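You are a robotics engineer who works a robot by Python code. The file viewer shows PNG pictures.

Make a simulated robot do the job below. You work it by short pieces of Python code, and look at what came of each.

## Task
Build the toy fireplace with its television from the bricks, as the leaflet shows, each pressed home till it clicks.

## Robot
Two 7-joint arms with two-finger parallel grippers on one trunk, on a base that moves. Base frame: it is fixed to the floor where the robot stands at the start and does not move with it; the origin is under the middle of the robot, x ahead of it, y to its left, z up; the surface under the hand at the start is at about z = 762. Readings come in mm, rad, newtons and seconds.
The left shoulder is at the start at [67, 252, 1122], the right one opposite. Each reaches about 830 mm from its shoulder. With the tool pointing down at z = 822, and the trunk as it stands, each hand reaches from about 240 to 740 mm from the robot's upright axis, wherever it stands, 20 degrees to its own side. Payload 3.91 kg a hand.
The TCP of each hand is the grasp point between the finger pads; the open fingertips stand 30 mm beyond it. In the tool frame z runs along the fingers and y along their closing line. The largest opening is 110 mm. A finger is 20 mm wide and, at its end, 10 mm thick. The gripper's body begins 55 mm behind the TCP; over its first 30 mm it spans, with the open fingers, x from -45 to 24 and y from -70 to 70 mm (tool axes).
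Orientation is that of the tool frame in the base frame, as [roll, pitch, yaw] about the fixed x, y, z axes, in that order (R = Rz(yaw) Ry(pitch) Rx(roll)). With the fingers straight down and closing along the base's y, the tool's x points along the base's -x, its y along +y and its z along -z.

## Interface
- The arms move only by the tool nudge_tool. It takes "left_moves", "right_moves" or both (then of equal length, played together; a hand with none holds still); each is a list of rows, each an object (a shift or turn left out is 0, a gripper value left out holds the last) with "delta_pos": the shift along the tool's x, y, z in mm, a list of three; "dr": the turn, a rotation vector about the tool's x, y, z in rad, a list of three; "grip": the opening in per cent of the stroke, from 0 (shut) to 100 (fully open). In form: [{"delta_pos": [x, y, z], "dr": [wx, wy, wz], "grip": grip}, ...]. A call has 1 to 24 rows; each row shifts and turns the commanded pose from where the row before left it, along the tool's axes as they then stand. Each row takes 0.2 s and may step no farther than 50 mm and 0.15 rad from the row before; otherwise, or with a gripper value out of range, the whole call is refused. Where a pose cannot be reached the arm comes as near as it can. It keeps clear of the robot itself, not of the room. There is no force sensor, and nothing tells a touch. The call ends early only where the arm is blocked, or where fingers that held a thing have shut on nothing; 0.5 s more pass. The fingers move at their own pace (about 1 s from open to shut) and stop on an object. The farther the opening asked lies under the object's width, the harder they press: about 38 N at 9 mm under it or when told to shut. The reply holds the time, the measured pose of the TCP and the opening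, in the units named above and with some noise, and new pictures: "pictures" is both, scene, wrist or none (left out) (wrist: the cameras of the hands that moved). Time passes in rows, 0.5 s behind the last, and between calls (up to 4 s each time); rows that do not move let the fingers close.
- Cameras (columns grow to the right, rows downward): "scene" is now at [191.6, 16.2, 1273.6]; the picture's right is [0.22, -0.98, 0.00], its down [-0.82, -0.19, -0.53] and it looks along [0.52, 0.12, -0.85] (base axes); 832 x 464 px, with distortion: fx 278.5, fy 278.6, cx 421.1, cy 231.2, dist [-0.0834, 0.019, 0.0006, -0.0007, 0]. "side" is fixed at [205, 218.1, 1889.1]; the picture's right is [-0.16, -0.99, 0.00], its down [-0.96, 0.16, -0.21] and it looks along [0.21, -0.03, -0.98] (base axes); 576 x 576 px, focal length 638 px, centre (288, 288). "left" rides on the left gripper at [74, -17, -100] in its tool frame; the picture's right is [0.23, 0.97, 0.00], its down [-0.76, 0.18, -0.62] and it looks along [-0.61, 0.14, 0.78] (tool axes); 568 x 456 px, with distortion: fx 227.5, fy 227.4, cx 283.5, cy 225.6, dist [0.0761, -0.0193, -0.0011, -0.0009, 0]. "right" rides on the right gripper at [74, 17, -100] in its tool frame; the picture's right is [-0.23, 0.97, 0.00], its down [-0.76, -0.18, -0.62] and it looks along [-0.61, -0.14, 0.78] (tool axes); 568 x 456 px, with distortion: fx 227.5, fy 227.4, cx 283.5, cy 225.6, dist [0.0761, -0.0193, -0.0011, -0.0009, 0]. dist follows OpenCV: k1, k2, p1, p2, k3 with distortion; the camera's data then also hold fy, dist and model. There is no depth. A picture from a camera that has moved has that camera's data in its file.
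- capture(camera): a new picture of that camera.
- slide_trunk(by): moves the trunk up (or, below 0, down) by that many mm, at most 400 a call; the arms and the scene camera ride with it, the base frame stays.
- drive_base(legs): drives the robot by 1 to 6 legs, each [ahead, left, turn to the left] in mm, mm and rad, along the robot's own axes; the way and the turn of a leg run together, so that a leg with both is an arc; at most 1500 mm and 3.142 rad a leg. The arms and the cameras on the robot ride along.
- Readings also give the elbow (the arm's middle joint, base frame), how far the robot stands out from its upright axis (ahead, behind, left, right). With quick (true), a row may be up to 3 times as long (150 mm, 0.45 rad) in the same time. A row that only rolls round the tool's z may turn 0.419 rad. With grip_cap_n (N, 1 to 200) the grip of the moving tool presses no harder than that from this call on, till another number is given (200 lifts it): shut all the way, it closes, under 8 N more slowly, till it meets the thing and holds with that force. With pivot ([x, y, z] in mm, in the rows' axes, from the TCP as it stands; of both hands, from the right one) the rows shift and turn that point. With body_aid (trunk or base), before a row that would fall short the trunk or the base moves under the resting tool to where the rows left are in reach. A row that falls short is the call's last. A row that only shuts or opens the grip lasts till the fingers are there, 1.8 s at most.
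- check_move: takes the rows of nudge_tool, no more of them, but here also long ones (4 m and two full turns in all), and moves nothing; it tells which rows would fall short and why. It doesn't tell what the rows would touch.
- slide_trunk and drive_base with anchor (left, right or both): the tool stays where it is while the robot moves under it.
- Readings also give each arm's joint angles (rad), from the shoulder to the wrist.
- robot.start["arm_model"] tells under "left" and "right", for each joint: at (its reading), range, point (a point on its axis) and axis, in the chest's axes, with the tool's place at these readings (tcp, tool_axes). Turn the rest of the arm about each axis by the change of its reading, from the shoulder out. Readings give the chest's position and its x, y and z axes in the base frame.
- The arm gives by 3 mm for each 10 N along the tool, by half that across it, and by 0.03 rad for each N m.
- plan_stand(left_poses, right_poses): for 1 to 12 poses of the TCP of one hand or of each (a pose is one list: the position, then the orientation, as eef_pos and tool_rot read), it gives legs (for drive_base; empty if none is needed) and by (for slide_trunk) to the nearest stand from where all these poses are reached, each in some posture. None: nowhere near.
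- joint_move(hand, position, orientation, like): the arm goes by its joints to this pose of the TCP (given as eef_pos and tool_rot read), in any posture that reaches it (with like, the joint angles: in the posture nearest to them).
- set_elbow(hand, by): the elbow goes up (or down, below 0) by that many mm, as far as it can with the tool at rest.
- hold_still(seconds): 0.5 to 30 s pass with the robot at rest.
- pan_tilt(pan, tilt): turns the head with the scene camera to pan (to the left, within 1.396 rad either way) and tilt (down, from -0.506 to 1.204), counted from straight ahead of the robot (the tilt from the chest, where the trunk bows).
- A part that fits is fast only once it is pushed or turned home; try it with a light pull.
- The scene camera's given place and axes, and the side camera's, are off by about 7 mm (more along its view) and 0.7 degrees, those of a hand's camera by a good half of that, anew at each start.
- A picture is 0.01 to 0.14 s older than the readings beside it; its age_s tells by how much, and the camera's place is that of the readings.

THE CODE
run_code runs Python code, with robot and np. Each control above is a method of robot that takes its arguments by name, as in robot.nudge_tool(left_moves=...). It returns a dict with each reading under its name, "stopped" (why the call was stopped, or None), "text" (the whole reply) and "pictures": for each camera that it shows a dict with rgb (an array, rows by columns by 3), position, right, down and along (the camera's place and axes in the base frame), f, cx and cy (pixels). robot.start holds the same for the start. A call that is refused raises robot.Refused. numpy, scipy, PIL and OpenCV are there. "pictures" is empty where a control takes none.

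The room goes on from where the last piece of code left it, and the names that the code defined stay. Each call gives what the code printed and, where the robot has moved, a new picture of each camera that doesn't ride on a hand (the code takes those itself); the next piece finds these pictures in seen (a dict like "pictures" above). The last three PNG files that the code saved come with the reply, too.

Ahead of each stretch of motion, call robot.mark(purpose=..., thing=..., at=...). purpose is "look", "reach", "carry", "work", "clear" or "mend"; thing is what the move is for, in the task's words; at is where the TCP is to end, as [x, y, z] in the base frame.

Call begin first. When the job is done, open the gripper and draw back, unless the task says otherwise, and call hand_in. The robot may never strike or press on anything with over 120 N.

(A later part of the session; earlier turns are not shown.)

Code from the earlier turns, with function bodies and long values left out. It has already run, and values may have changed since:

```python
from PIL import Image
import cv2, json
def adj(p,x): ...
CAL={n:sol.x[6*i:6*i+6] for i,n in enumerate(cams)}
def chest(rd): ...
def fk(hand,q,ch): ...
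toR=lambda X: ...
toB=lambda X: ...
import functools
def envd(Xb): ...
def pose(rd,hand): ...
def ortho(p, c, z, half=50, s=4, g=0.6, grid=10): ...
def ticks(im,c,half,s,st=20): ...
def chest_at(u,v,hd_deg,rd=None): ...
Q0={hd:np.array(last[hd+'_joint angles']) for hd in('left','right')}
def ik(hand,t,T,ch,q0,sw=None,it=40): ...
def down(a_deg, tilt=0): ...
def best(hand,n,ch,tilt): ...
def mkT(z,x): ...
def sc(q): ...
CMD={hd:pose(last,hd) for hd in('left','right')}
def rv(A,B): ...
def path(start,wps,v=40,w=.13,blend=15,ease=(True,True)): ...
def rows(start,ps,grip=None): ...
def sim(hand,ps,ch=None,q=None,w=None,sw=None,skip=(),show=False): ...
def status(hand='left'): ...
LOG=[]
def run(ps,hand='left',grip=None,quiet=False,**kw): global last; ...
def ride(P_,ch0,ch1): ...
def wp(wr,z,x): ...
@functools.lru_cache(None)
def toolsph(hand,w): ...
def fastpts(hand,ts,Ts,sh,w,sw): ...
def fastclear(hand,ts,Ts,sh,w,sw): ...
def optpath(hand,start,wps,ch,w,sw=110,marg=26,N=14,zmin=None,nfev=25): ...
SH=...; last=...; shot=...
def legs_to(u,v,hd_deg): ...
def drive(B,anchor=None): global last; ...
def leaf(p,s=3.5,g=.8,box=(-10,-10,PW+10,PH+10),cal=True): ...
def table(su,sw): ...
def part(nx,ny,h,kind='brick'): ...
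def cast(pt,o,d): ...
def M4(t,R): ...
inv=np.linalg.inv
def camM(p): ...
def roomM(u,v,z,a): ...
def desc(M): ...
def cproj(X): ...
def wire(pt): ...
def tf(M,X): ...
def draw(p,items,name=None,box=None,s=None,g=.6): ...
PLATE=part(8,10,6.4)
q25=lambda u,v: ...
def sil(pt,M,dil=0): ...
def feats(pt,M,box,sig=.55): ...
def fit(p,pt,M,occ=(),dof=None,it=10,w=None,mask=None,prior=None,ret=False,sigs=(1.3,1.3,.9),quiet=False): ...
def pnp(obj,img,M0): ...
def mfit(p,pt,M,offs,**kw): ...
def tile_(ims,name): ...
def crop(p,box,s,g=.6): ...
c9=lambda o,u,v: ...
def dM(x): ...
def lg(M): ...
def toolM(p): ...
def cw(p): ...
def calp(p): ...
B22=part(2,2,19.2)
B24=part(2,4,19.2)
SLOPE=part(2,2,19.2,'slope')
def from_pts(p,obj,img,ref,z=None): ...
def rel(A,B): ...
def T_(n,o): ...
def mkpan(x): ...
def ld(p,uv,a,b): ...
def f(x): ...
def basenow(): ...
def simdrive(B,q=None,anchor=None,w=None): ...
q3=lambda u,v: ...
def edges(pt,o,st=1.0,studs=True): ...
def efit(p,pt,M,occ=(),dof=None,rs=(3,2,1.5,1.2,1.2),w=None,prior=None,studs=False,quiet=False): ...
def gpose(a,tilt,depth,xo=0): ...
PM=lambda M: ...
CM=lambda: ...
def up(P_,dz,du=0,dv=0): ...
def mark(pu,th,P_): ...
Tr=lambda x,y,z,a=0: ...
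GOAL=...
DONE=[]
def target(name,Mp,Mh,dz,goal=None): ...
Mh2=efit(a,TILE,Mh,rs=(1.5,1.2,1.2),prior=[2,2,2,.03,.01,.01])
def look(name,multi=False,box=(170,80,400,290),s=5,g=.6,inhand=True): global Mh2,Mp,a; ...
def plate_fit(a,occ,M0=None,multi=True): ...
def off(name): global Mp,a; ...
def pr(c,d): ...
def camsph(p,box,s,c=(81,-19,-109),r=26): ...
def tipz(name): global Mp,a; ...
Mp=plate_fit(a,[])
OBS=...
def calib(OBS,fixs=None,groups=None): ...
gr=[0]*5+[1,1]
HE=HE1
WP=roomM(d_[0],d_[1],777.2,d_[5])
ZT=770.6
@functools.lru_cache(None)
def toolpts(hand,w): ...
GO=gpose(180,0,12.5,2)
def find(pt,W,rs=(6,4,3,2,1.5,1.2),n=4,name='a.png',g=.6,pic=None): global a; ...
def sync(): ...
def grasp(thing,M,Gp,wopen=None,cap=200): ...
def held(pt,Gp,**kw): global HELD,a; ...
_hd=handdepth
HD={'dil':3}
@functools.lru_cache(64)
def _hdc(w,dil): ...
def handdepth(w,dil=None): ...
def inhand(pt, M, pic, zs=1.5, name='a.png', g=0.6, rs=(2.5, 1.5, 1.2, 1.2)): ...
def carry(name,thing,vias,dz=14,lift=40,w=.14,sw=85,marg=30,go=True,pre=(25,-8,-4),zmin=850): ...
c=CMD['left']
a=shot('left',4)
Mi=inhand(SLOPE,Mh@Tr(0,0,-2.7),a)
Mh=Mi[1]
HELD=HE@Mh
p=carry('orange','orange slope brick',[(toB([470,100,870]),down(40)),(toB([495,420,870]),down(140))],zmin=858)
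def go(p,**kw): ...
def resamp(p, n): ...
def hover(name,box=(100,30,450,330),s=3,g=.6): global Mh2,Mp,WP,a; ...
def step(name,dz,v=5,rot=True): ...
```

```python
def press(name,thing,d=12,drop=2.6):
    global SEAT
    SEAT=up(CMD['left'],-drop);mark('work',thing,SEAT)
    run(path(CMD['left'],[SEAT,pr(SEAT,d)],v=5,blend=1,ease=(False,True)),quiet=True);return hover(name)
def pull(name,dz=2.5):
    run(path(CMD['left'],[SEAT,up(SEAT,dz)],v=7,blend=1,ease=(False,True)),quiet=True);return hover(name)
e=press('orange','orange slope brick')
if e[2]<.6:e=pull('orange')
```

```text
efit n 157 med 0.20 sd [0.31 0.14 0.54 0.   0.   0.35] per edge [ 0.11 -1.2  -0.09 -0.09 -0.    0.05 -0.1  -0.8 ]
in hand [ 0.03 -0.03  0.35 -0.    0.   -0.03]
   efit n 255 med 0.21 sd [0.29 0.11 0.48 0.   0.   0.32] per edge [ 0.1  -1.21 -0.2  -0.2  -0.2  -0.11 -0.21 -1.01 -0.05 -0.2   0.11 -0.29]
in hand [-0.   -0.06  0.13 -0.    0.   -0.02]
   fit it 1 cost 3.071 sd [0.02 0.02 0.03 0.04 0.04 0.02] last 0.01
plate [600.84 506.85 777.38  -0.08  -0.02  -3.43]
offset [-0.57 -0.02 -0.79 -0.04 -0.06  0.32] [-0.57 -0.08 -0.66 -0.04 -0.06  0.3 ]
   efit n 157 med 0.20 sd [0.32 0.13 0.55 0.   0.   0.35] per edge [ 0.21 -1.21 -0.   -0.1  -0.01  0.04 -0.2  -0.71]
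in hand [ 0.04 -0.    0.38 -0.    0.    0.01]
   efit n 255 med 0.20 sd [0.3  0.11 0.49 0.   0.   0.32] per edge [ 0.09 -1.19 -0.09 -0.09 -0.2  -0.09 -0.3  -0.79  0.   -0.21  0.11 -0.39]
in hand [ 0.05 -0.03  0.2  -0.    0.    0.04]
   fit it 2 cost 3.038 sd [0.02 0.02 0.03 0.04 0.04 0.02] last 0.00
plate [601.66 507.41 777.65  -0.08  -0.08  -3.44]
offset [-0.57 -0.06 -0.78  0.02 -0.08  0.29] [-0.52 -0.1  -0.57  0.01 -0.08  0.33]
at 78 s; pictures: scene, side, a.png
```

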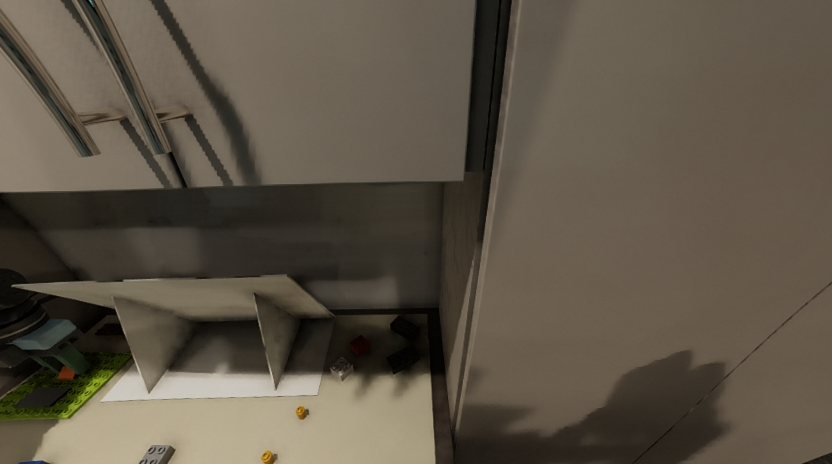

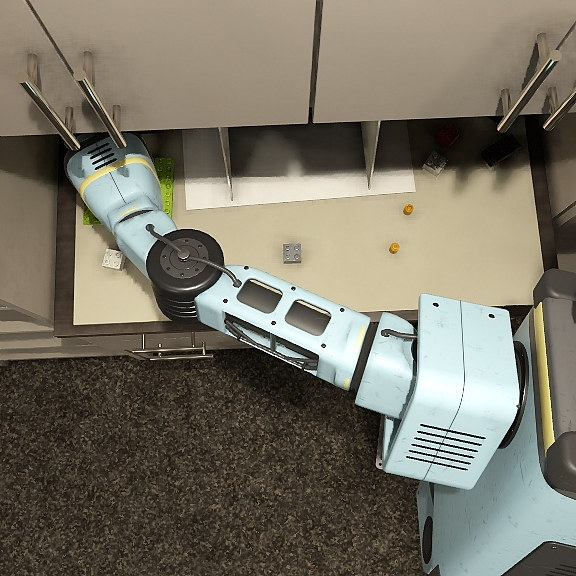

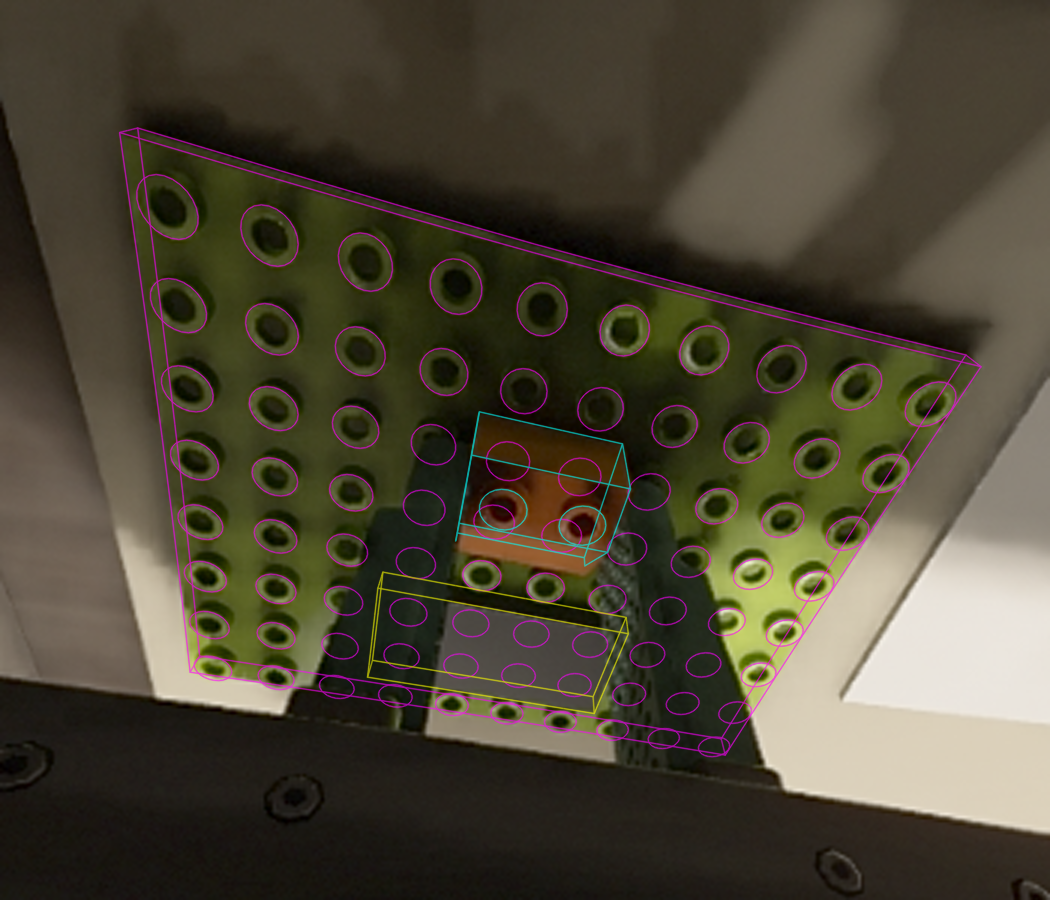

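```python
print([rd['left_eef_pos'][2] for _,rd in LOG[-3:]])
calib(OBS,1.0,gr)
def setWP():
    global WP
    d_=desc(cw(a)@Mp);d2=desc(M4(*pose(last,'left'))@HE@Mp);d0=desc(WP);m=(d_+d2)/2*.6+d0*.4;WP=roomM(m[0],m[1],777.2,m[5]);print('WP',desc(WP))
setWP()
def scan(W,opts,bps,depth=11.5,w=46,sw=(100,),dzs=(0,35)):
    for a_,tl in opts:
        M=W@gpose(a_,tl,depth);o_=[]
        for bp in bps:
            sh=fk('left',Q0['left'],chest_at(*bp))[2][1];ts=M[:3,3]+np.array([[0,0,z] for z in dzs]);Ts=np.array([M[:3,:3]]*len(dzs))
            r_=[fastclear('left',ts,Ts,sh,w,s_) for s_ in sw];o_.append('%4d/%3d'%(min(x[0].min() for x in r_),r_[0][1][0]))
        print('%4d %3d'%(a_,tl),*o_)
@functools.lru_cache(None)
def toolsph(hand,w):
    s=-1 if hand=='left' else 1;A=[]
    for g in(1,-1):
        A+=[[0,g*(w/2+6),z,12] for z in(22,0,-22,-44,-62)]
    A+=[[0,y,z,27] for y in(-32,0,32) for z in(-72,-85)]
    A+=[[-26,y,z,24] for y in(-8,8) for z in(-70,-90)]
    A+=[[0,0,-115,36],[0,0,-145,38],[80,s*17,-106,20],[55,s*12,-120,14],[78,s*18,-138,10],[55,s*12,-150,10]]
    return np.array(A,float)
bps=[(85,v,-15) for v in(-165,-220,-270,-320,-370,-420,-470)];print(bps)
print('red2');scan(roomM(674,-82,790,50),[(0,15),(0,20),(0,25),(0,30)],bps,sw=(95,108))
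print('white2');scan(roomM(621,-53,790,53),[(0,10),(0,15),(0,20),(0,25),(0,30),(-90,25),(-90,30)],bps,sw=(95,108))
bps=[(85,v,-15) for v in(-220,-165,-120,-70,-20,30)];print(bps)
for n in('redR','redL','whiteR','whiteL'):
    print(n);scan(WP@GOAL[n][1],[(0,10),(0,15),(0,20),(0,25),(90,15),(90,20),(90,25)] if n[-1]=='L' else [(0,10),(0,15),(0,20),(0,25),(-90,15),(-90,20),(-90,25)],bps,w=38,sw=(70,90),dzs=(0,25))
```

```text
[816.4, 814.8, 814.4]
cost 21.047343697177183 HE [ 77.9  -16.08 -99.37] [-0.35  0.52 -0.28] plate [600.62 508.24 777.13  -3.67] scale 1.0000 [9.91 1.  ] 
sd [0.25 0.19 0.23] [0.48 0.47 0.41 0.12] 0.0300
WP [599.9  508.32 777.2    0.     0.    -3.52]
[(85, -165, -15), (85, -220, -15), (85, -270, -15), (85, -320, -15), (85, -370, -15), (85, -420, -15), (85, -470, -15)]
red2
   0  15  -40/482  -34/464  -28/452  -19/446   -9/445    2/450   15/461
   0  20  -34/479  -26/459  -16/446   -6/438    3/436   15/440   27/449
   0  25  -23/478  -16/456   -7/441    4/432   16/428   28/430   40/438
   0  30  -11/478   -5/454    3/438   14/427   28/422   40/422   41/429
white2
   0  10  -23/431  -14/416   -5/408    4/406   13/411   11/421   10/437
   0  15  -16/427   -8/410    0/401   10/397   21/400   27/408   27/423
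   0  20   -9/425   -1/406    7/395   18/389   30/390   42/398   44/411
   0  25    0/425    7/404   16/391   27/383   39/382   53/388   54/400
   0  30   11/426   17/403   26/388   37/379   49/377   62/381   62/391
 -90  25    6/371    7/366    9/368   11/378   14/393   18/414   21/440
 -90  30   20/361   22/358   24/362   27/373   30/390   34/412   36/439
[(85, -220, -15), (85, -165, -15), (85, -120, -15), (85, -70, -15), (85, -20, -15), (85, 30, -15)]
redR
   0  10    0/594    0/554    1/522    3/489    5/460    8/434
   0  15   10/585   12/544   13/511   16/478   19/447   15/421
   0  20   24/577   26/535   29/502   32/467   35/436   22/409
   0  25   39/570   42/527   45/494   48/459   51/427   31/398
 -90  15  -10/661   18/619   35/587   39/554   39/523   10/495
 -90  20    0/676   20/634   39/602   39/567   39/536   10/507
 -90  25    9/692   15/649   29/616   29/581   29/549   10/519
redL
   0  10   23/674   23/630   23/595   22/558   21/523    9/491
   0  15   23/666   23/621   22/586   21/548   20/512    8/479
   0  20   22/659   22/613   21/577   20/539   19/503    6/469
   0  25   21/653   21/607   20/570   19/531   18/494    5/460
  90  15  -17/649   15/608   22/576   22/544   22/513   11/487
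  90  20   -9/636   11/596   16/565   16/533   16/504   12/479
  90  25   -4/624    0/585    0/555    1/524    1/496    3/472
whiteR
   0  10    1/591    1/550    2/518    4/485    6/455    9/429
   0  15   11/581   13/539   14/507   17/473   19/442   17/415
   0  20   24/573   25/530   28/497   31/462   34/431   24/403
   0  25   38/566   40/522   42/489   44/453   44/421   34/392
 -90  15  -11/657   20/616   34/583   34/550   34/518   10/490
 -90  20    0/673   22/631   39/598   39/563   39/531   10/502
 -90  25    9/688   15/645   29/612   29/577   29/544   10/514
whiteL
   0  10   23/671   23/626   23/591   22/554   21/519    9/487
   0  15   23/662   23/617   22/582   21/544   20/508    7/475
   0  20   22/655   22/609   21/573   20/535   19/498    6/464
   0  25   21/649   21/603   20/566   19/527   18/489    5/454
  90  15  -17/645   17/604   20/573   20/539   20/509   11/482
  90  20   -8/632   10/592   10/561   10/529   10/499   10/474
  90  25   -5/620    0/581    0/550    1/519    1/491    2/467
at 78 s; pictures: none, as the robot has not moved
```

```python
def pr(c,d):
    z=c[1][:,2];k=-z[2]/(1+z[2]**2)*.8*d;P_=up(c,-d,.045*d,.13*d);return (P_[0]+np.array([z[0],z[1],0])*k,P_[1])
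def bgshift(p1,p2,box):
    g=[np.log(np.asarray(p_['rgb'],np.float32).mean(2)[box[1]:box[3],box[0]:box[2]]+5) for p_ in(p1,p2)]
    return cv2.findTransformECC(g[0],g[1],np.eye(2,3,dtype=np.float32),cv2.MOTION_TRANSLATION)[1][:,2]
print('background shift in pull, px',bgshift(SH[-2],SH[-1],(372,240,410,275)))
def leave(name,thing,W,Gp,vias,nxt,wrel=38,wopen=48,lift=32,hov=26,w=.14,sw=90,marg=32,end=None,zmin=858):
    DONE.append(name)
    mark('clear',thing,up(SEAT,lift))
    s0=up(SEAT,lift)
    if end is None:
        hv=up(PM(W@Gp),hov);tail=[hv];e_=up(hv,20)
    else: e_=end;tail=[]
    o=optpath('left',s0,list(vias)+[e_],chest(last),wopen,sw=sw,marg=marg,zmin=zmin)
    p=path(SEAT,[s0]+o+tail,v=45,w=w,blend=10);q=sim('left',p,w=wopen);print(np.array([toR(t) for t,_ in p]).round().T)
    if end is None:sim('left',[PM(W@Gp)],q=q,w=wopen)
    def do():
        mark('clear',thing,s0)
        run([SEAT,SEAT],grip={1:wrel},quiet=True)
        mark('reach',nxt,PM(W@Gp));go(p,grip={2:wopen});sync()
    return do,q
WR=roomM(375,275.5,ZT+19.2,-2);G20=gpose(0,20,9.3)
do,q=leave('orange','orange slope brick',WR,G20,[(toB([510,460,870]),down(120,5))],'red brick',w=.145)
do2,q=leave('orange','orange slope brick',WR@Tr(0,0,0,90),G20,[(toB([510,460,870]),down(150,5))],'red brick',w=.145);DONE.pop()
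```

```text
Traceback (most recent call last):
  File "code76", line 7, in <module>
    print('background shift in pull, px',bgshift(SH[-2],SH[-1],(372,240,410,275)))
                                         ~~~~~~~^^^^^^^^^^^^^^^^^^^^^^^^^^^^^^^^^
  File "code76", line 6, in bgshift
    return cv2.findTransformECC(g[0],g[1],np.eye(2,3,dtype=np.float32),cv2.MOTION_TRANSLATION)[1][:,2]
           ~~~~~~~~~~~~~~~~~~~~^^^^^^^^^^^^^^^^^^^^^^^^^^^^^^^^^^^^^^^^^^^^^^^^^^^^^^^^^^^^^^^
cv2.error: OpenCV(4.12.0) /io/opencv/modules/video/src/ecc.cpp:589: error: (-7:Iterations do not converge) The algorithm stopped before its convergence. The correlation is going to be minimized. Images may be uncorrelated or non-overlapped in function 'findTransformECC'
at 78 s; pictures: none, as the robot has not moved
```

```python
def edgepos(p_,x0,x1,y0,y1):
    g=np.asarray(p_['rgb'])[y0:y1,x0:x1];g=(g[...,2]/(g[...,0]+1)).mean(1);d=np.abs(np.diff(g));i=d.argmax();return y0+(d[i-2:i+3]*np.arange(i-2,i+3)).sum()/d[i-2:i+3].sum()
print([round(edgepos(p_,395,401,255,280),2) for p_ in SH[-3:]])
def leave(name,thing,W,Gp,vias,nxt,wrel=38,wopen=48,lift=32,hov=26,w=.14,sw=90,marg=32,end=None,zmin=858):
    if name not in DONE:DONE.append(name)
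    s0=up(SEAT,lift)
    if end is None:
        hv=up(PM(W@Gp),hov);tail=[hv];e_=up(hv,20)
    else: e_=end;tail=[]
    o=optpath('left',s0,list(vias)+[e_],chest(last),wopen,sw=sw,marg=marg,zmin=zmin)
    p=path(SEAT,[s0]+o+tail,v=45,w=w,blend=10);q=sim('left',p,w=wopen);print(np.array([toR(t) for t,_ in p]).round().T)
    if end is None:sim('left',[PM(W@Gp)],q=q,w=wopen)
    def do():
        mark('clear',thing,s0)
        run([SEAT,SEAT],grip={1:wrel},quiet=True)
        mark('reach',nxt,PM(W@Gp));go(p,grip={2:wopen});sync()
    return do,q
SEAT=up(SEAT,-.3)
WR=roomM(375,275.5,ZT+19.2,-2);G20=gpose(0,20,9.3)
do,q=leave('orange','orange slope brick',WR,G20,[(toB([510,460,870]),down(120,5))],'red brick',w=.145)
do2,q=leave('orange','orange slope brick',WR@Tr(0,0,0,90),G20,[(toB([510,460,870]),down(150,5))],'red brick',w=.145)
```

```text
[np.float64(262.08), np.float64(265.13), np.float64(264.85)]
n 25 worst (19.6, 'panel', 'fore', 0) bad [] q [ 1.56  2.37 -1.93  2.5   0.91 -0.56  0.63] sw 51
[[617. 610. 593. 577. 562. 547. 534. 523. 513. 503. 495. 487. 478. 470. 462. 454. 445. 435. 425. 414. 402. 389. 374. 367. 366.]
 [508. 508. 510. 510. 510. 509. 506. 501. 494. 486. 476. 466. 455. 443. 430. 417. 402. 388. 372. 354. 335. 314. 289. 277. 276.]
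 [830. 850. 864. 872. 876. 878. 878. 878. 877. 877. 876. 875. 874. 873. 871. 870. 869. 867. 865. 864. 861. 859. 856. 847. 835.]]
n 1 worst (90.5, 'table', 'body', 0) bad [] q [ 1.64  2.32 -2.04  2.46  0.8  -0.57  0.69] sw 52
n 15 worst (19.6, 'panel', 'fore', 0) bad [13, 14] q [ 0.88  2.02 -1.25  2.51  0.93 -1.07  2.69] sw 44
[[617. 604. 575. 547. 521. 499. 483. 472. 461. 449. 433. 411. 387. 376. 375.]
 [508. 506. 501. 495. 488. 477. 462. 442. 418. 391. 358. 321. 285. 268. 267.]
 [830. 857. 874. 876. 873. 868. 865. 863. 862. 861. 860. 858. 856. 846. 835.]]
n 1 worst (89.0, 'table', 'body', 0) bad [0] q [ 0.84  1.96 -1.29  2.51  0.8  -1.09  2.78] sw 43
at 78 s; pictures: none, as the robot has not moved
```

```python
do()
Ms=find(B22,WR)
```

```text
t 84.8 stop None room [367.55 277.38 836.6 ] err [1.12 1.58 1.91] [0.1  0.12 0.19] w 48.1 
 q [1.609, 2.393, -1.93, 2.503, 0.967, -0.606, 0.567] sw 54 (118.03162837859406, 'table', 'body') base [64.7, -174.0, -0.377] chest [108.4, -191.7, 1132.0]
   efit n 163 med 0.20 sd [0.12 0.09 0.   0.   0.   0.43] per edge [-0.19  0.2   0.11 -0.06 -0.38  0.08 -0.71]
fixed z [376.3  274.3  789.8    0.     0.    -2.18]
edge    [377.04 274.41 788.81  -0.     0.    -2.29]
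   fit it 9 cost 2.774 sd [0.19 0.05 0.21 0.   0.   0.18] last 0.01
photo   [377.58 274.47 788.23  -0.     0.    -2.35]
at 85 s; pictures: scene, side, a.png
```

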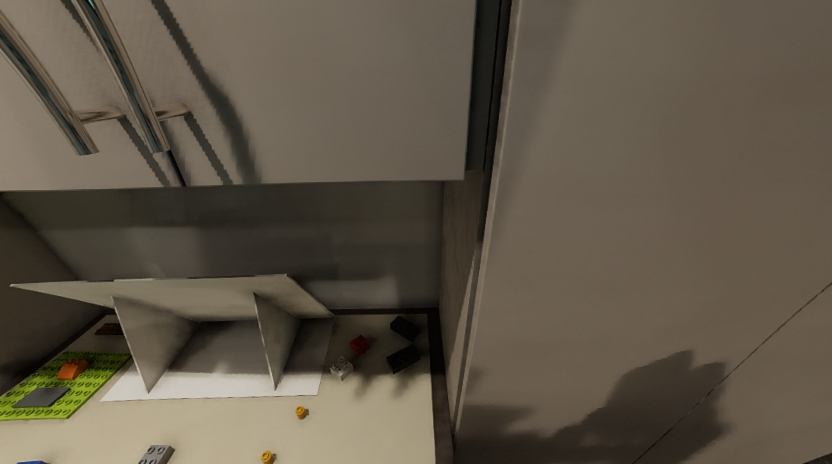

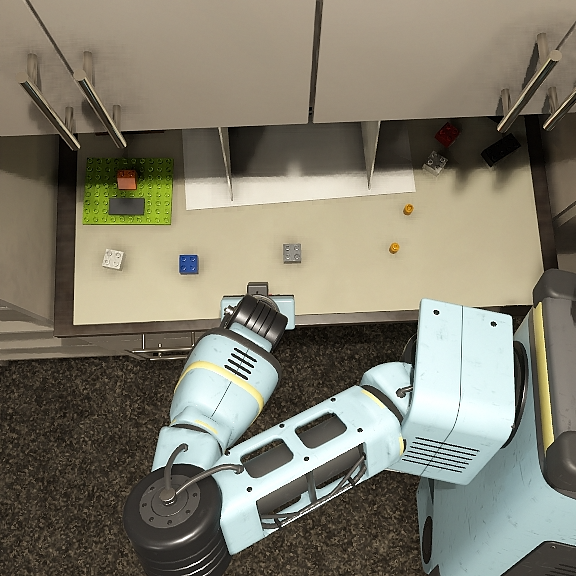

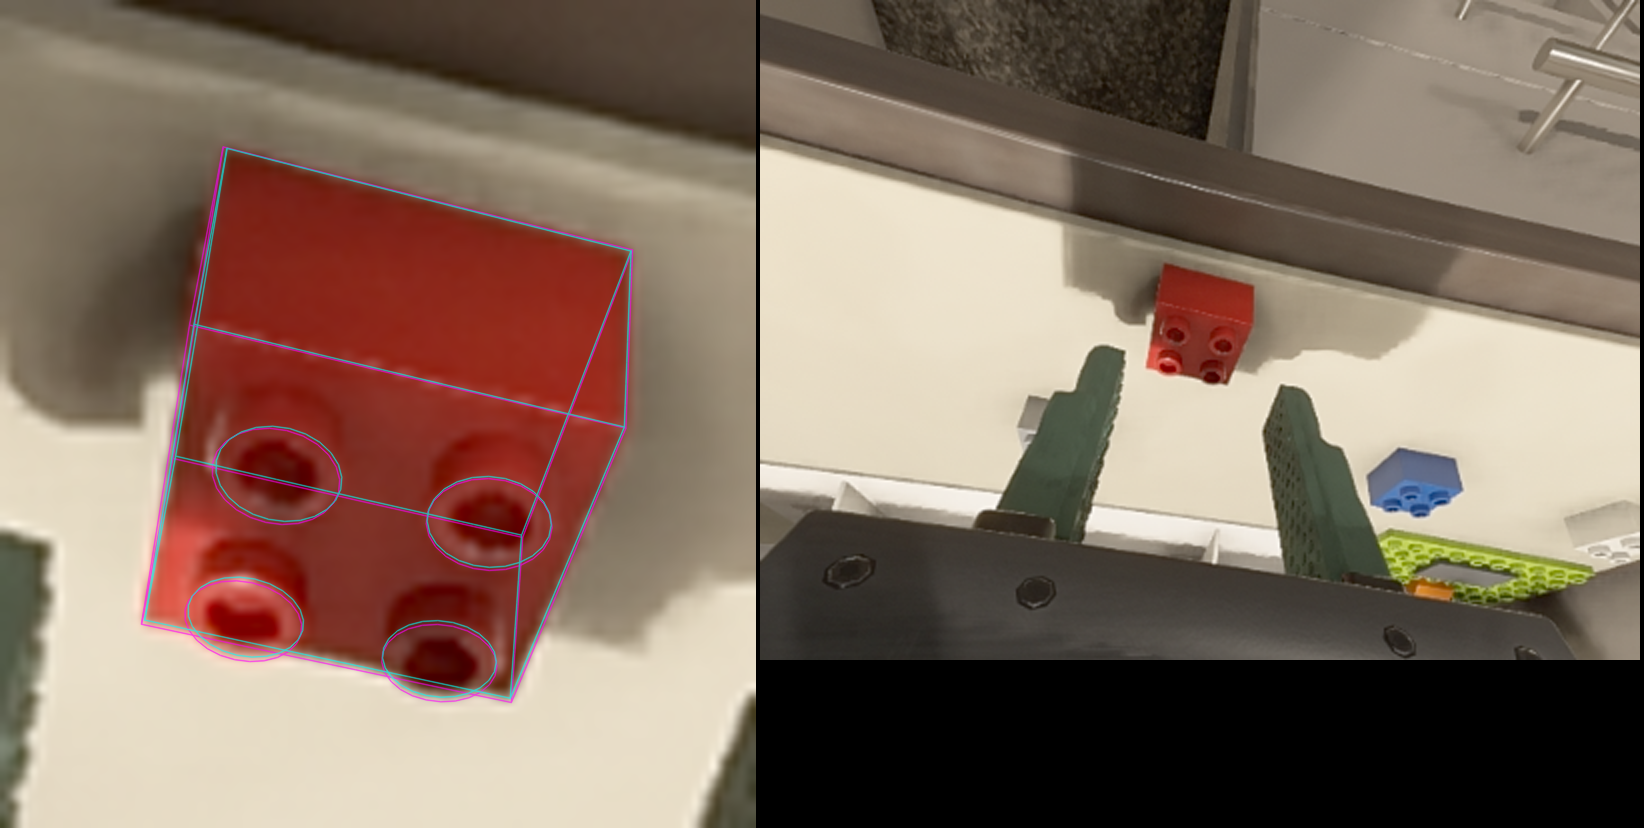

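```python
scl=lambda M,k:M4(M[:3,3]*k,M[:3,:3])
def held(pt,Gp,k=.994,g=.6):
    global a,Mh,HELD
    a=shot('left',4);Mi=inhand(pt,inv(HE)@inv(Gp),a,zs=2.5,g=g,rs=(3.5,2.5,1.5,1.2,1.2))
    Mh=scl(Mi[1],k);HELD=HE@Mh;print('vs plan',rel(inv(Gp),HELD),'tip corners',tf(inv(HELD),[[10,0,30],[-10,0,30]])[:,2])
grasp('red brick',Ms[0],G20)
held(B22,G20)
p=carry('redR','red brick',[(toB([480,370,865]),down(-3,20))],pre=(25,-15,-3),dz=12,sw=65)
```

```text
grasp at [368.61 274.4  808.19] [  1.05  -2.99 -28.41] [ 0.11 -0.03  0.12]
n 5 worst (89.8, 'table', 'body', 4) bad [] q [ 1.7   2.33 -2.06  2.46  0.84 -0.62  0.63] sw 55
t 86.9 stop None room [368.53 273.27 806.8 ] err [-0.07 -1.13 -1.39] [-0.08  0.15  0.07] w 30.5 
 q [1.693, 2.332, -2.061, 2.464, 0.827, -0.614, 0.646] sw 54 (89.09946036196821, 'table', 'body') base [64.6, -174.0, -0.377] chest [108.4, -191.9, 1132.0]
   efit n 114 med 0.20 sd [0.49 0.13 0.47 0.   0.   0.37] per edge [ 0.11 -0.21  0.5  -0.01 -0.5  -0.1   0.2 ]
in hand [-0.16 -0.11  1.4   0.    0.   -0.03]
   efit n 310 med 0.29 sd [0.36 0.09 0.28 0.   0.   0.29] per edge [ 0.31 -0.41  0.23  0.17 -0.1   0.12  0.51  0.14 -0.29 -0.19  0.01 -0.16]
in hand [ 0.48  0.    0.59 -0.    0.   -0.02]
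vs plan [-0.22 -0.09  1.1  -0.    0.   -0.02] tip corners [-13.82  -6.98]
n 10 worst (30.8, 'panel', 'wrist', 9) bad [] q [ 1.44  1.75 -1.49  1.37  1.91 -0.75 -0.3 ] sw 62
n 1 worst (35.6, 'panel', 'wrist', 0) bad [] q [ 1.44  1.74 -1.51  1.36  1.93 -0.72 -0.32] sw 61
[[369. 376. 405. 437. 472. 507. 543. 579. 598. 605.]
 [274. 284. 316. 346. 373. 399. 424. 449. 458. 460.]
 [826. 848. 851. 852. 852. 852. 852. 851. 837. 826.]]
at 87 s; pictures: scene, side, a.png
```

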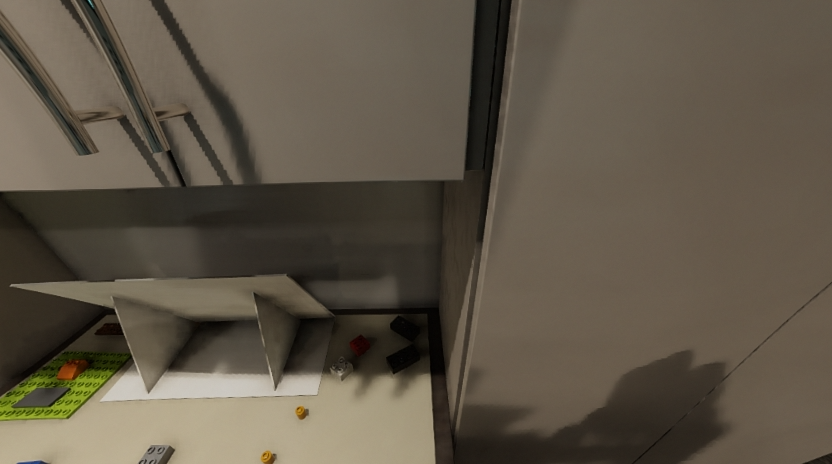

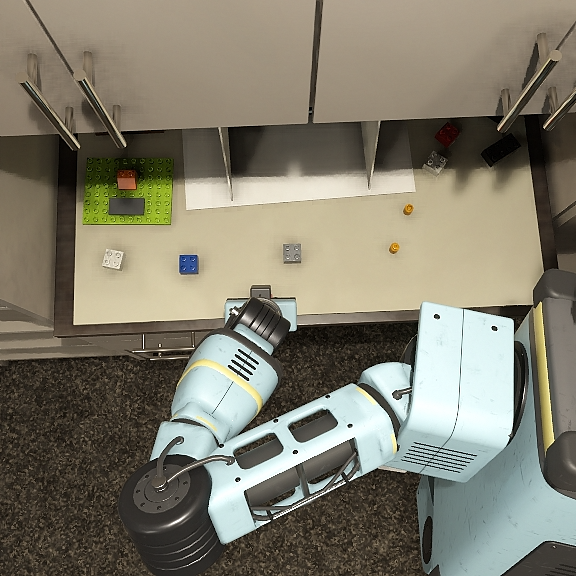

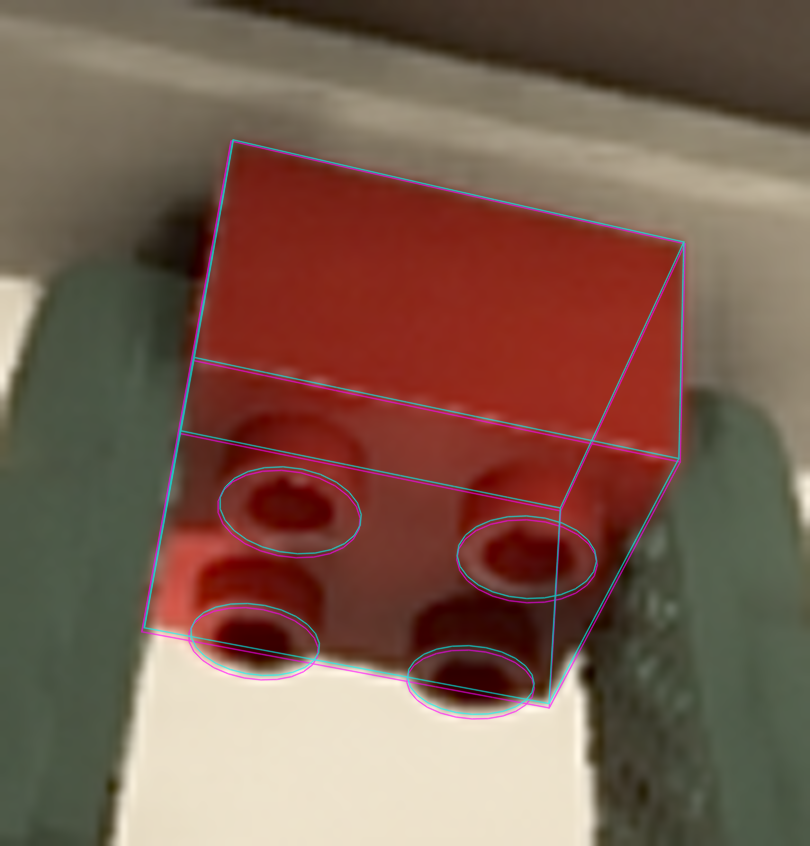

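```python
go(p);sync();e=hover('redR',box=(100,30,520,330));OBS.append((a,Mp));gr.append(2)
```

```text
t 89.4 stop None room [605.25 459.91 825.1 ] err [ 0.66 -0.12 -1.09] [0.08 0.29 0.12] w 30.4 
 q [1.52, 1.749, -1.545, 1.372, 1.892, -0.766, -0.3] sw 63 (30.74311247083878, 'panel', 'wrist') base [64.6, -174.0, -0.377] chest [108.3, -191.9, 1131.8]
   efit n 104 med 0.20 sd [0.5  0.15 0.47 0.   0.   0.37] per edge [-0.6  -0.2   0.39  0.21 -0.6  -0.11  0.19]
in hand [-0.75 -0.21  0.75 -0.    0.    0.01]
   efit n 297 med 0.21 sd [0.36 0.09 0.28 0.   0.   0.29] per edge [-0.41  0.3  -0.1  -0.    0.5   0.05 -0.4  -0.2  -0.09 -0.   -0.2  -0.15]
in hand [-0.11 -0.04 -0.03 -0.    0.    0.11]
   fit it 5 cost 3.439 sd [0.02 0.02 0.04 0.03 0.03 0.01] last 0.01
plate [599.54 510.85 777.85   0.21  -0.01  -3.25]
offset [ 0.85 -2.46 11.58 -0.15  0.18 -0.26] [ 0.74 -2.5  11.55 -0.15  0.18 -0.15]
at 89 s; pictures: scene, side, a.png
```

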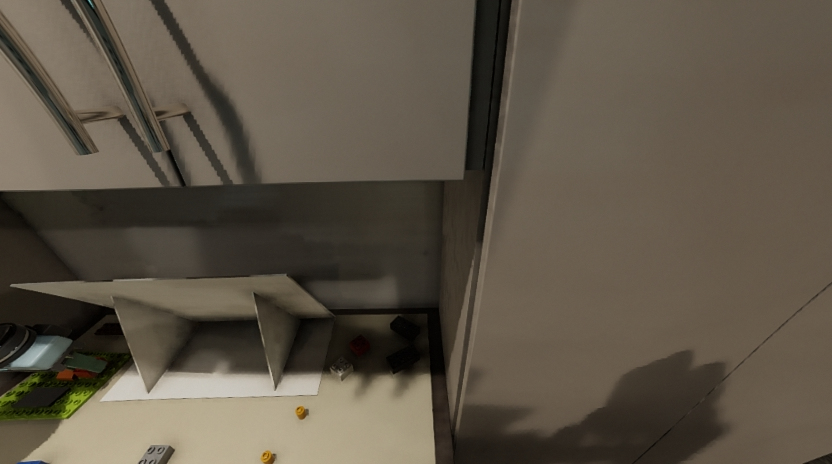

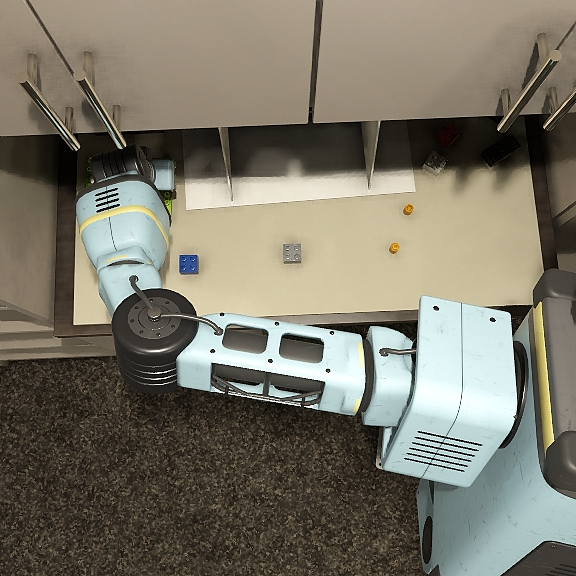

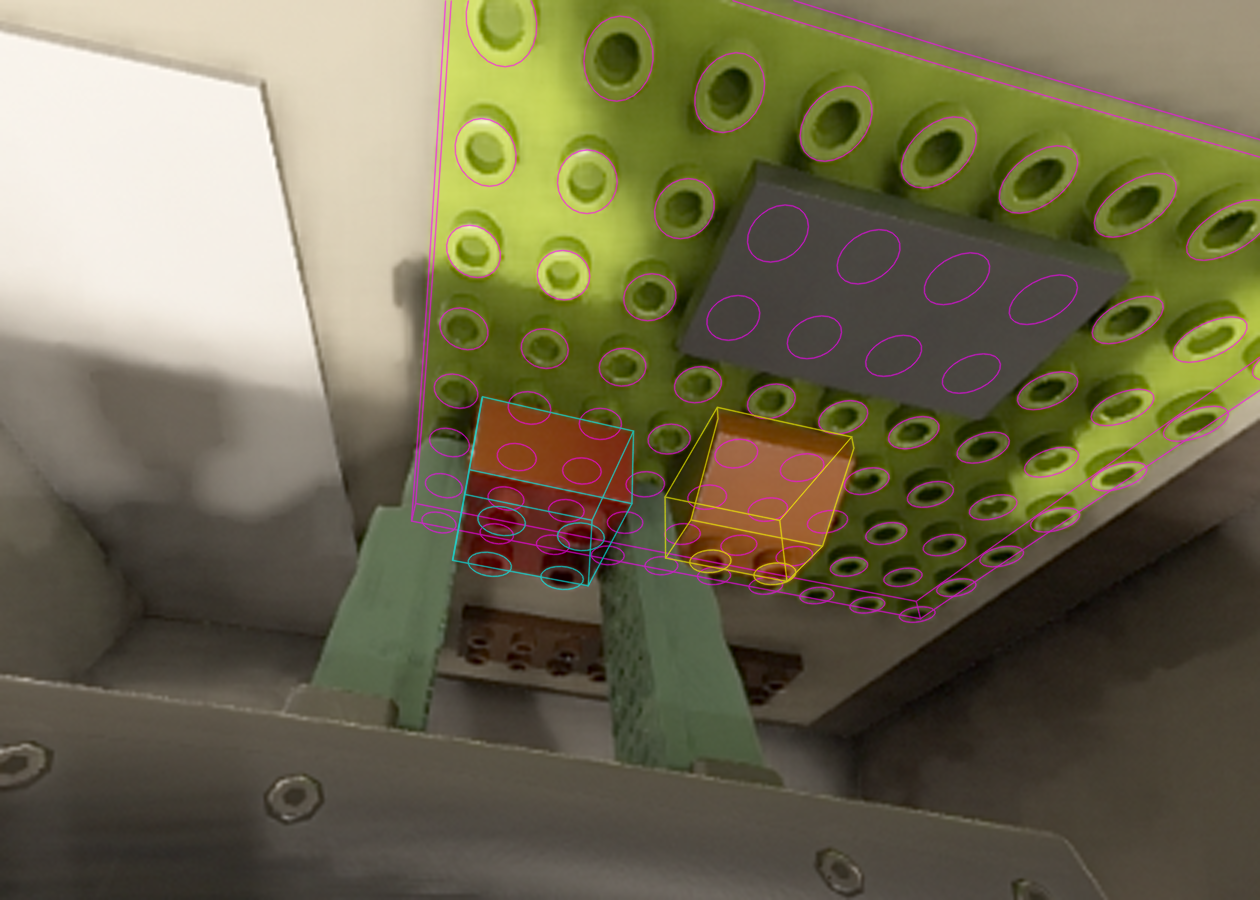

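```python
def seat(name,thing,d=12,first=True):
    if first: e=step(name,7,v=8)
    e=step(name,2.3,v=4,rot=False)
    if e[2]>4.1 or np.hypot(*e[:2])>1.1: print('not in the lead-in?');return e
    z1=e[2];e=press(name,thing,d,drop=2.6);print('drop',z1-e[2])
    if z1-e[2]>2.6 and e[2]<1:
        z2=e[2];e=pull(name,3);print('pull moved it by',e[2]-z2,[rd['left_eef_pos'][2] for _,rd in LOG[-3:]])
    return e
e=seat('redR','red brick')
```

```text
fit it 3 cost 3.484 sd [0.02 0.02 0.04 0.03 0.03 0.01] last 0.01
plate [600.59 511.63 777.17   0.15   0.15  -3.32]
offset [-0.65  0.2   6.84 -0.15 -0.35  0.24] tcp [604.04 461.69 820.6 ]
   fit it 2 cost 3.479 sd [0.02 0.02 0.04 0.03 0.03 0.01] last 0.01
plate [599.38 511.96 776.15   0.16   0.15  -3.3 ]
offset [ 0.73  0.02  3.1  -0.05 -0.45  0.28] tcp [605.62 461.06 816.8 ]
   efit n 116 med 0.20 sd [0.46 0.13 0.42 0.   0.   0.36] per edge [-0.28  0.06 -0.22  0.45  0.1  -0.09 -0.01  0.1 ]
in hand [-0.36 -0.13  0.53  0.    0.   -0.01]
   efit n 310 med 0.30 sd [0.36 0.09 0.28 0.   0.   0.28] per edge [ 0.25 -0.4   0.3   0.2  -0.2   0.1   0.4  -0.05 -0.2  -0.3  -0.    0.  ]
in hand [ 0.32 -0.01 -0.3  -0.    0.   -0.05]
   fit it 2 cost 3.488 sd [0.02 0.02 0.04 0.03 0.03 0.01] last 0.01
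plate [599.55 512.26 776.77   0.06   0.08  -3.39]
offset [ 0.76  0.07 -0.14 -0.11 -0.5   0.24] [ 1.08  0.06 -0.43 -0.11 -0.5   0.19]
drop 3.241020197912988
   efit n 115 med 0.19 sd [0.47 0.13 0.43 0.   0.   0.37] per edge [-0.03 -0.17  0.5   0.1  -0.31 -0.09  0.1 ]
in hand [-0.32 -0.1   0.47 -0.    0.   -0.01]
   efit n 310 med 0.30 sd [0.36 0.09 0.28 0.   0.   0.28] per edge [ 0.16 -0.21  0.3   0.2   0.2  -0.    0.4  -0.   -0.2  -0.2   0.    0.  ]
in hand [ 0.36  0.02 -0.34 -0.    0.   -0.09]
   fit it 2 cost 3.537 sd [0.02 0.02 0.04 0.03 0.03 0.01] last 0.01
plate [597.78 509.29 778.6   -0.02   0.2   -3.3 ]
offset [ 0.72  0.04 -0.04 -0.12 -0.42  0.22] [ 1.08  0.06 -0.38 -0.12 -0.42  0.13]
pull moved it by 0.09636791908029352 [816.8, 813.3, 814.8]
at 93 s; pictures: scene, side, a.png
```

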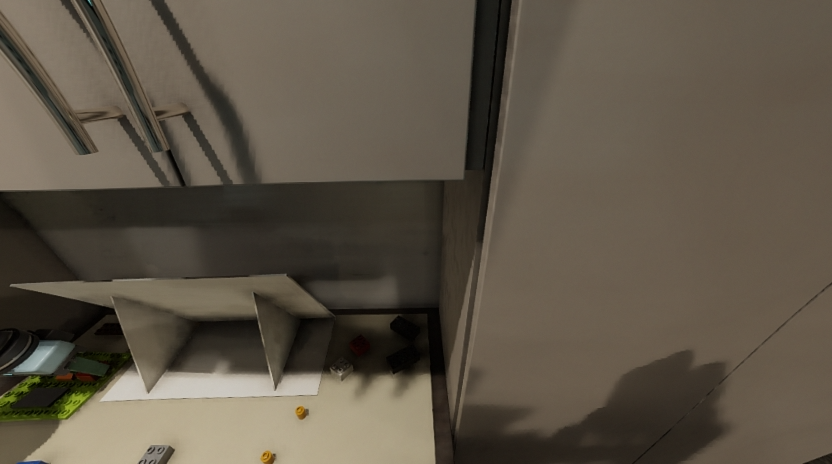

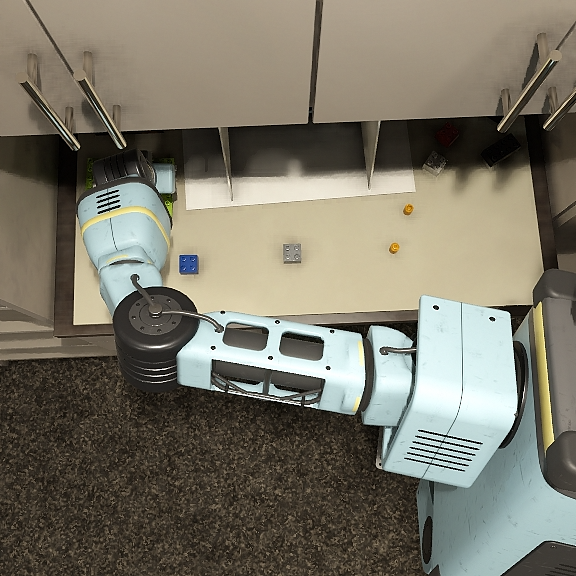

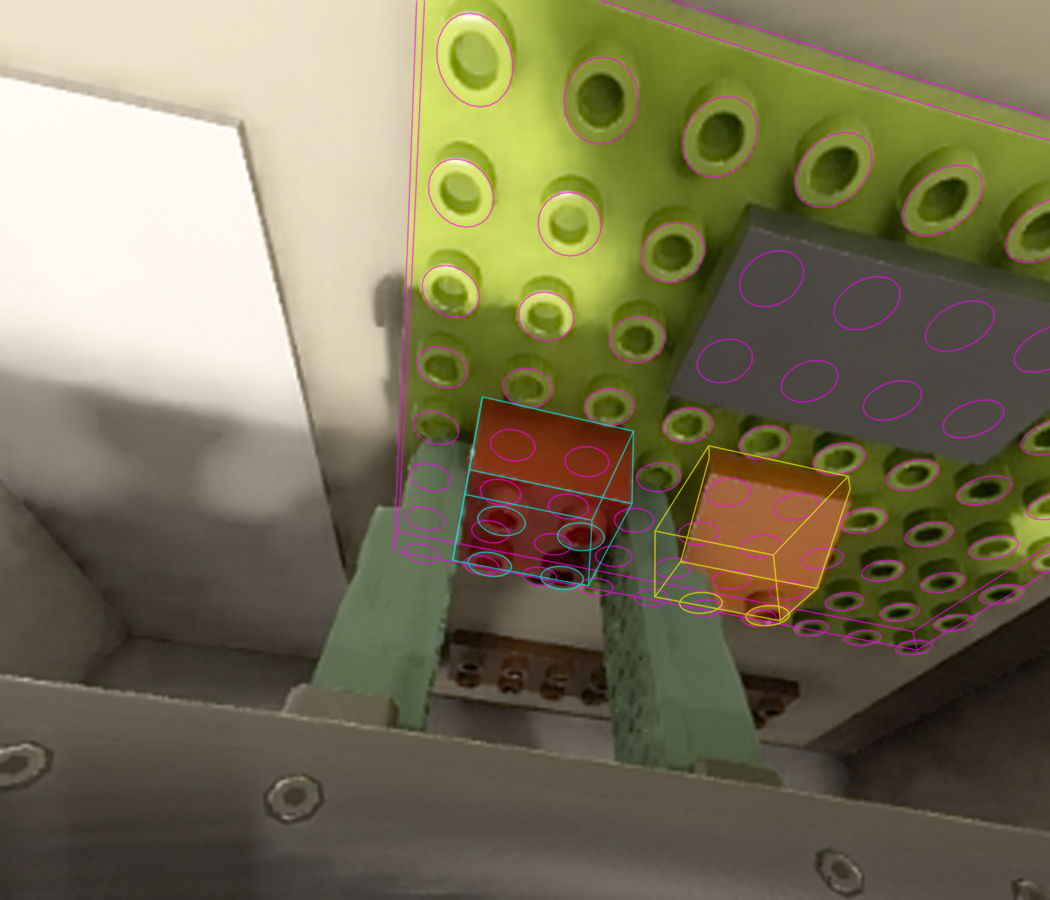

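```python
WP=roomM(598.8,510,777.2,-3.4)
Dn=adj(seen['side'],CAL['side'])
Image.fromarray(ticks(ortho(Dn,(650,-125),ZT+19,110,4,g=.4),(650,-125),110,4,20)).save('a.png')
BR=(85,-465,-15);chR=chest_at(*BR)
WR2=roomM(674,-82,ZT+19.2,50);G20=gpose(0,20,8.8)
E2=(toB([535,-65,870]),down(50,20));E1=ride(E2,chR,chest(last))
do,q=leave('redR','red brick',WR2,G20,[(toB([530,420,865]),down(10,20))],'second red brick',wrel=37,wopen=44,end=E1,sw=70)
simdrive(BR,q,w=44)
hv=up(PM(WR2@G20),26)
o=optpath('left',E2,[up(hv,18,-15,-5)],chR,44,sw=90,marg=30,zmin=852,N=6);p=path(E2,o+[hv],v=36,blend=10);q2=sim('left',p,chR,q,44);sim('left',[PM(WR2@G20)],chR,q2,44)
```

```text
n 10 worst (30.3, 'panel', 'motor', 2) bad [] q [ 1.37  1.74 -1.22  2.31  1.07 -1.33  1.84] sw 75
[[605. 597. 577. 562. 553. 547. 543. 538. 536. 534.]
 [462. 455. 430. 399. 367. 334. 301. 267. 245. 235.]
 [830. 858. 881. 889. 888. 885. 880. 875. 872. 870.]]
drive (37.11355061076085, 'strut', 'tip', np.float64(0.6)) (127.9854440360316, 'right', 'motor', np.float64(1.0)) bad 0
n 6 worst (25.2, 'panel', 'fore', 5) bad [] q [ 1.43  1.33 -1.16  1.83  1.03 -1.44  1.67] sw 89
n 1 worst (27.9, 'panel', 'fore', 0) bad [] q [ 1.39  1.31 -1.18  1.8   0.99 -1.38  1.69] sw 87
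at 93 s; pictures: a.png
```

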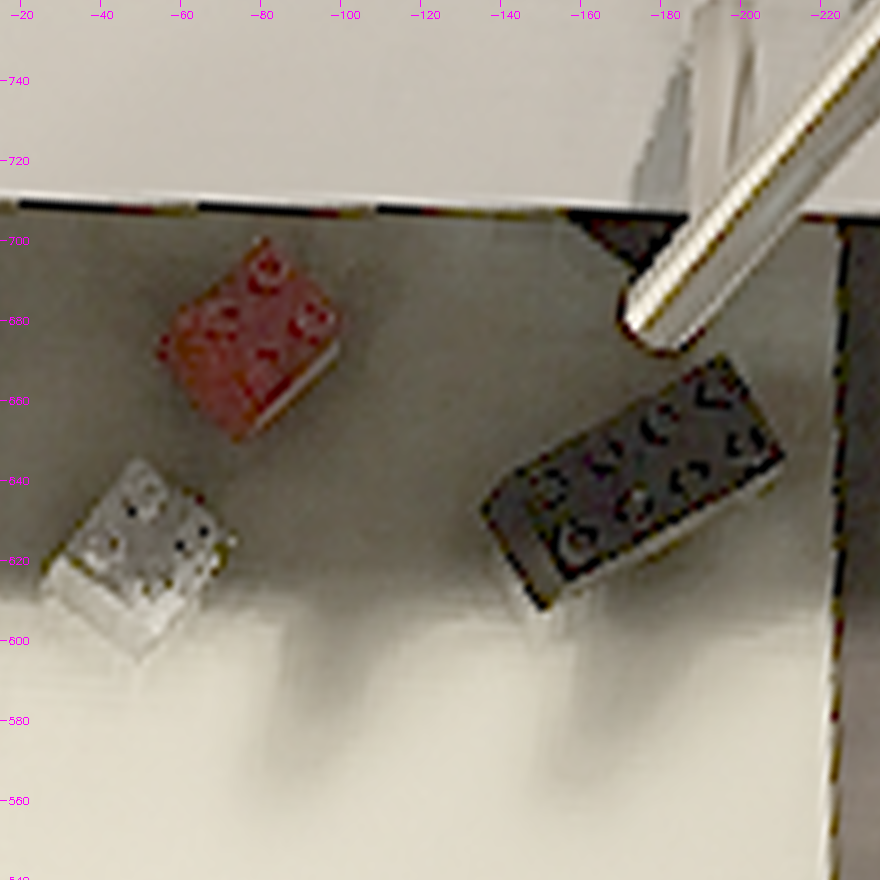

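```python
WR2=roomM(677,-80.5,ZT+19.2,47)
do()
drive(BR);sync()
a=shot('left',3)
def showW(a,items,name='a.png',g=.5,s=3,box=(0,0,568,330)): draw(a,[(pt,inv(cw(a))@W) for pt,W in items],name,box=box,s=s,g=g)
WW2=roomM(624,-51.5,ZT+19.2,51);WB1=roomM(642,-177,ZT+19.2,29);WB2=roomM(717,-178,ZT+19.2,-38)
showW(a,[(B22,WR2),(B22,WW2),(B24,WB1),(B24,WB2)])
```

```text
t 96.4 stop None room [534.42 235.08 867.9 ] err [ 0.25  0.51 -2.1 ] [-0.17 -0.11 -0.06] w 44.4 
 q [1.461, 1.738, -1.307, 2.309, 1.063, -1.346, 1.836] sw 76 (60.441714912225734, 'panel', 'wrist') base [64.6, -174.0, -0.377] chest [109.1, -190.7, 1131.9]
[[78.33988620436459, -289.15493217985914, 8.881569224850061e-06]]
t 100.0 stop stopped in leg 1: the robot was blocked (the scanner: something stands in the base's way); the commanded pose is now the measured one room [534.66 181.66 870.  ] err [0.01 0.47 1.63] [-0.1   0.   -0.01] w 44.4 
 q [1.463, 1.738, -1.307, 2.307, 1.065, -1.344, 1.831] sw 76 (61.64458566186158, 'panel', 'wrist') base [60.0, -226.6, -0.375] chest [103.1, -244.2, 1132.4]
t 100.0 stop stopped in leg 1: the robot was blocked (the scanner: something stands in the base's way); the commanded pose is now the measured one room [ 304.32 -630.8   900.1 ] err [-2.42 -2.06 -0.06] [-0.1  -0.02 -0.33] w 109.9 
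 q [1.829, 1.48, -1.466, 2.466, -1.681, 1.506, -1.857] sw -88 (128.66808459303155, 'right', 'motor') base [60.0, -226.6, -0.375] chest [103.1, -244.2, 1132.4]
code27:65: RuntimeWarning: invalid value encountered in cast
  uv=(cproj(tf(M,X))-box[:2]+.5)*s-.5;cv2.polylines(ov,[np.round(uv*16).astype(np.int32)],False,[(255,0,255),(0,255,255),(255,255,0)][k%3],1,cv2.LINE_AA,4)
at 100 s; pictures: scene, side, a.png
```

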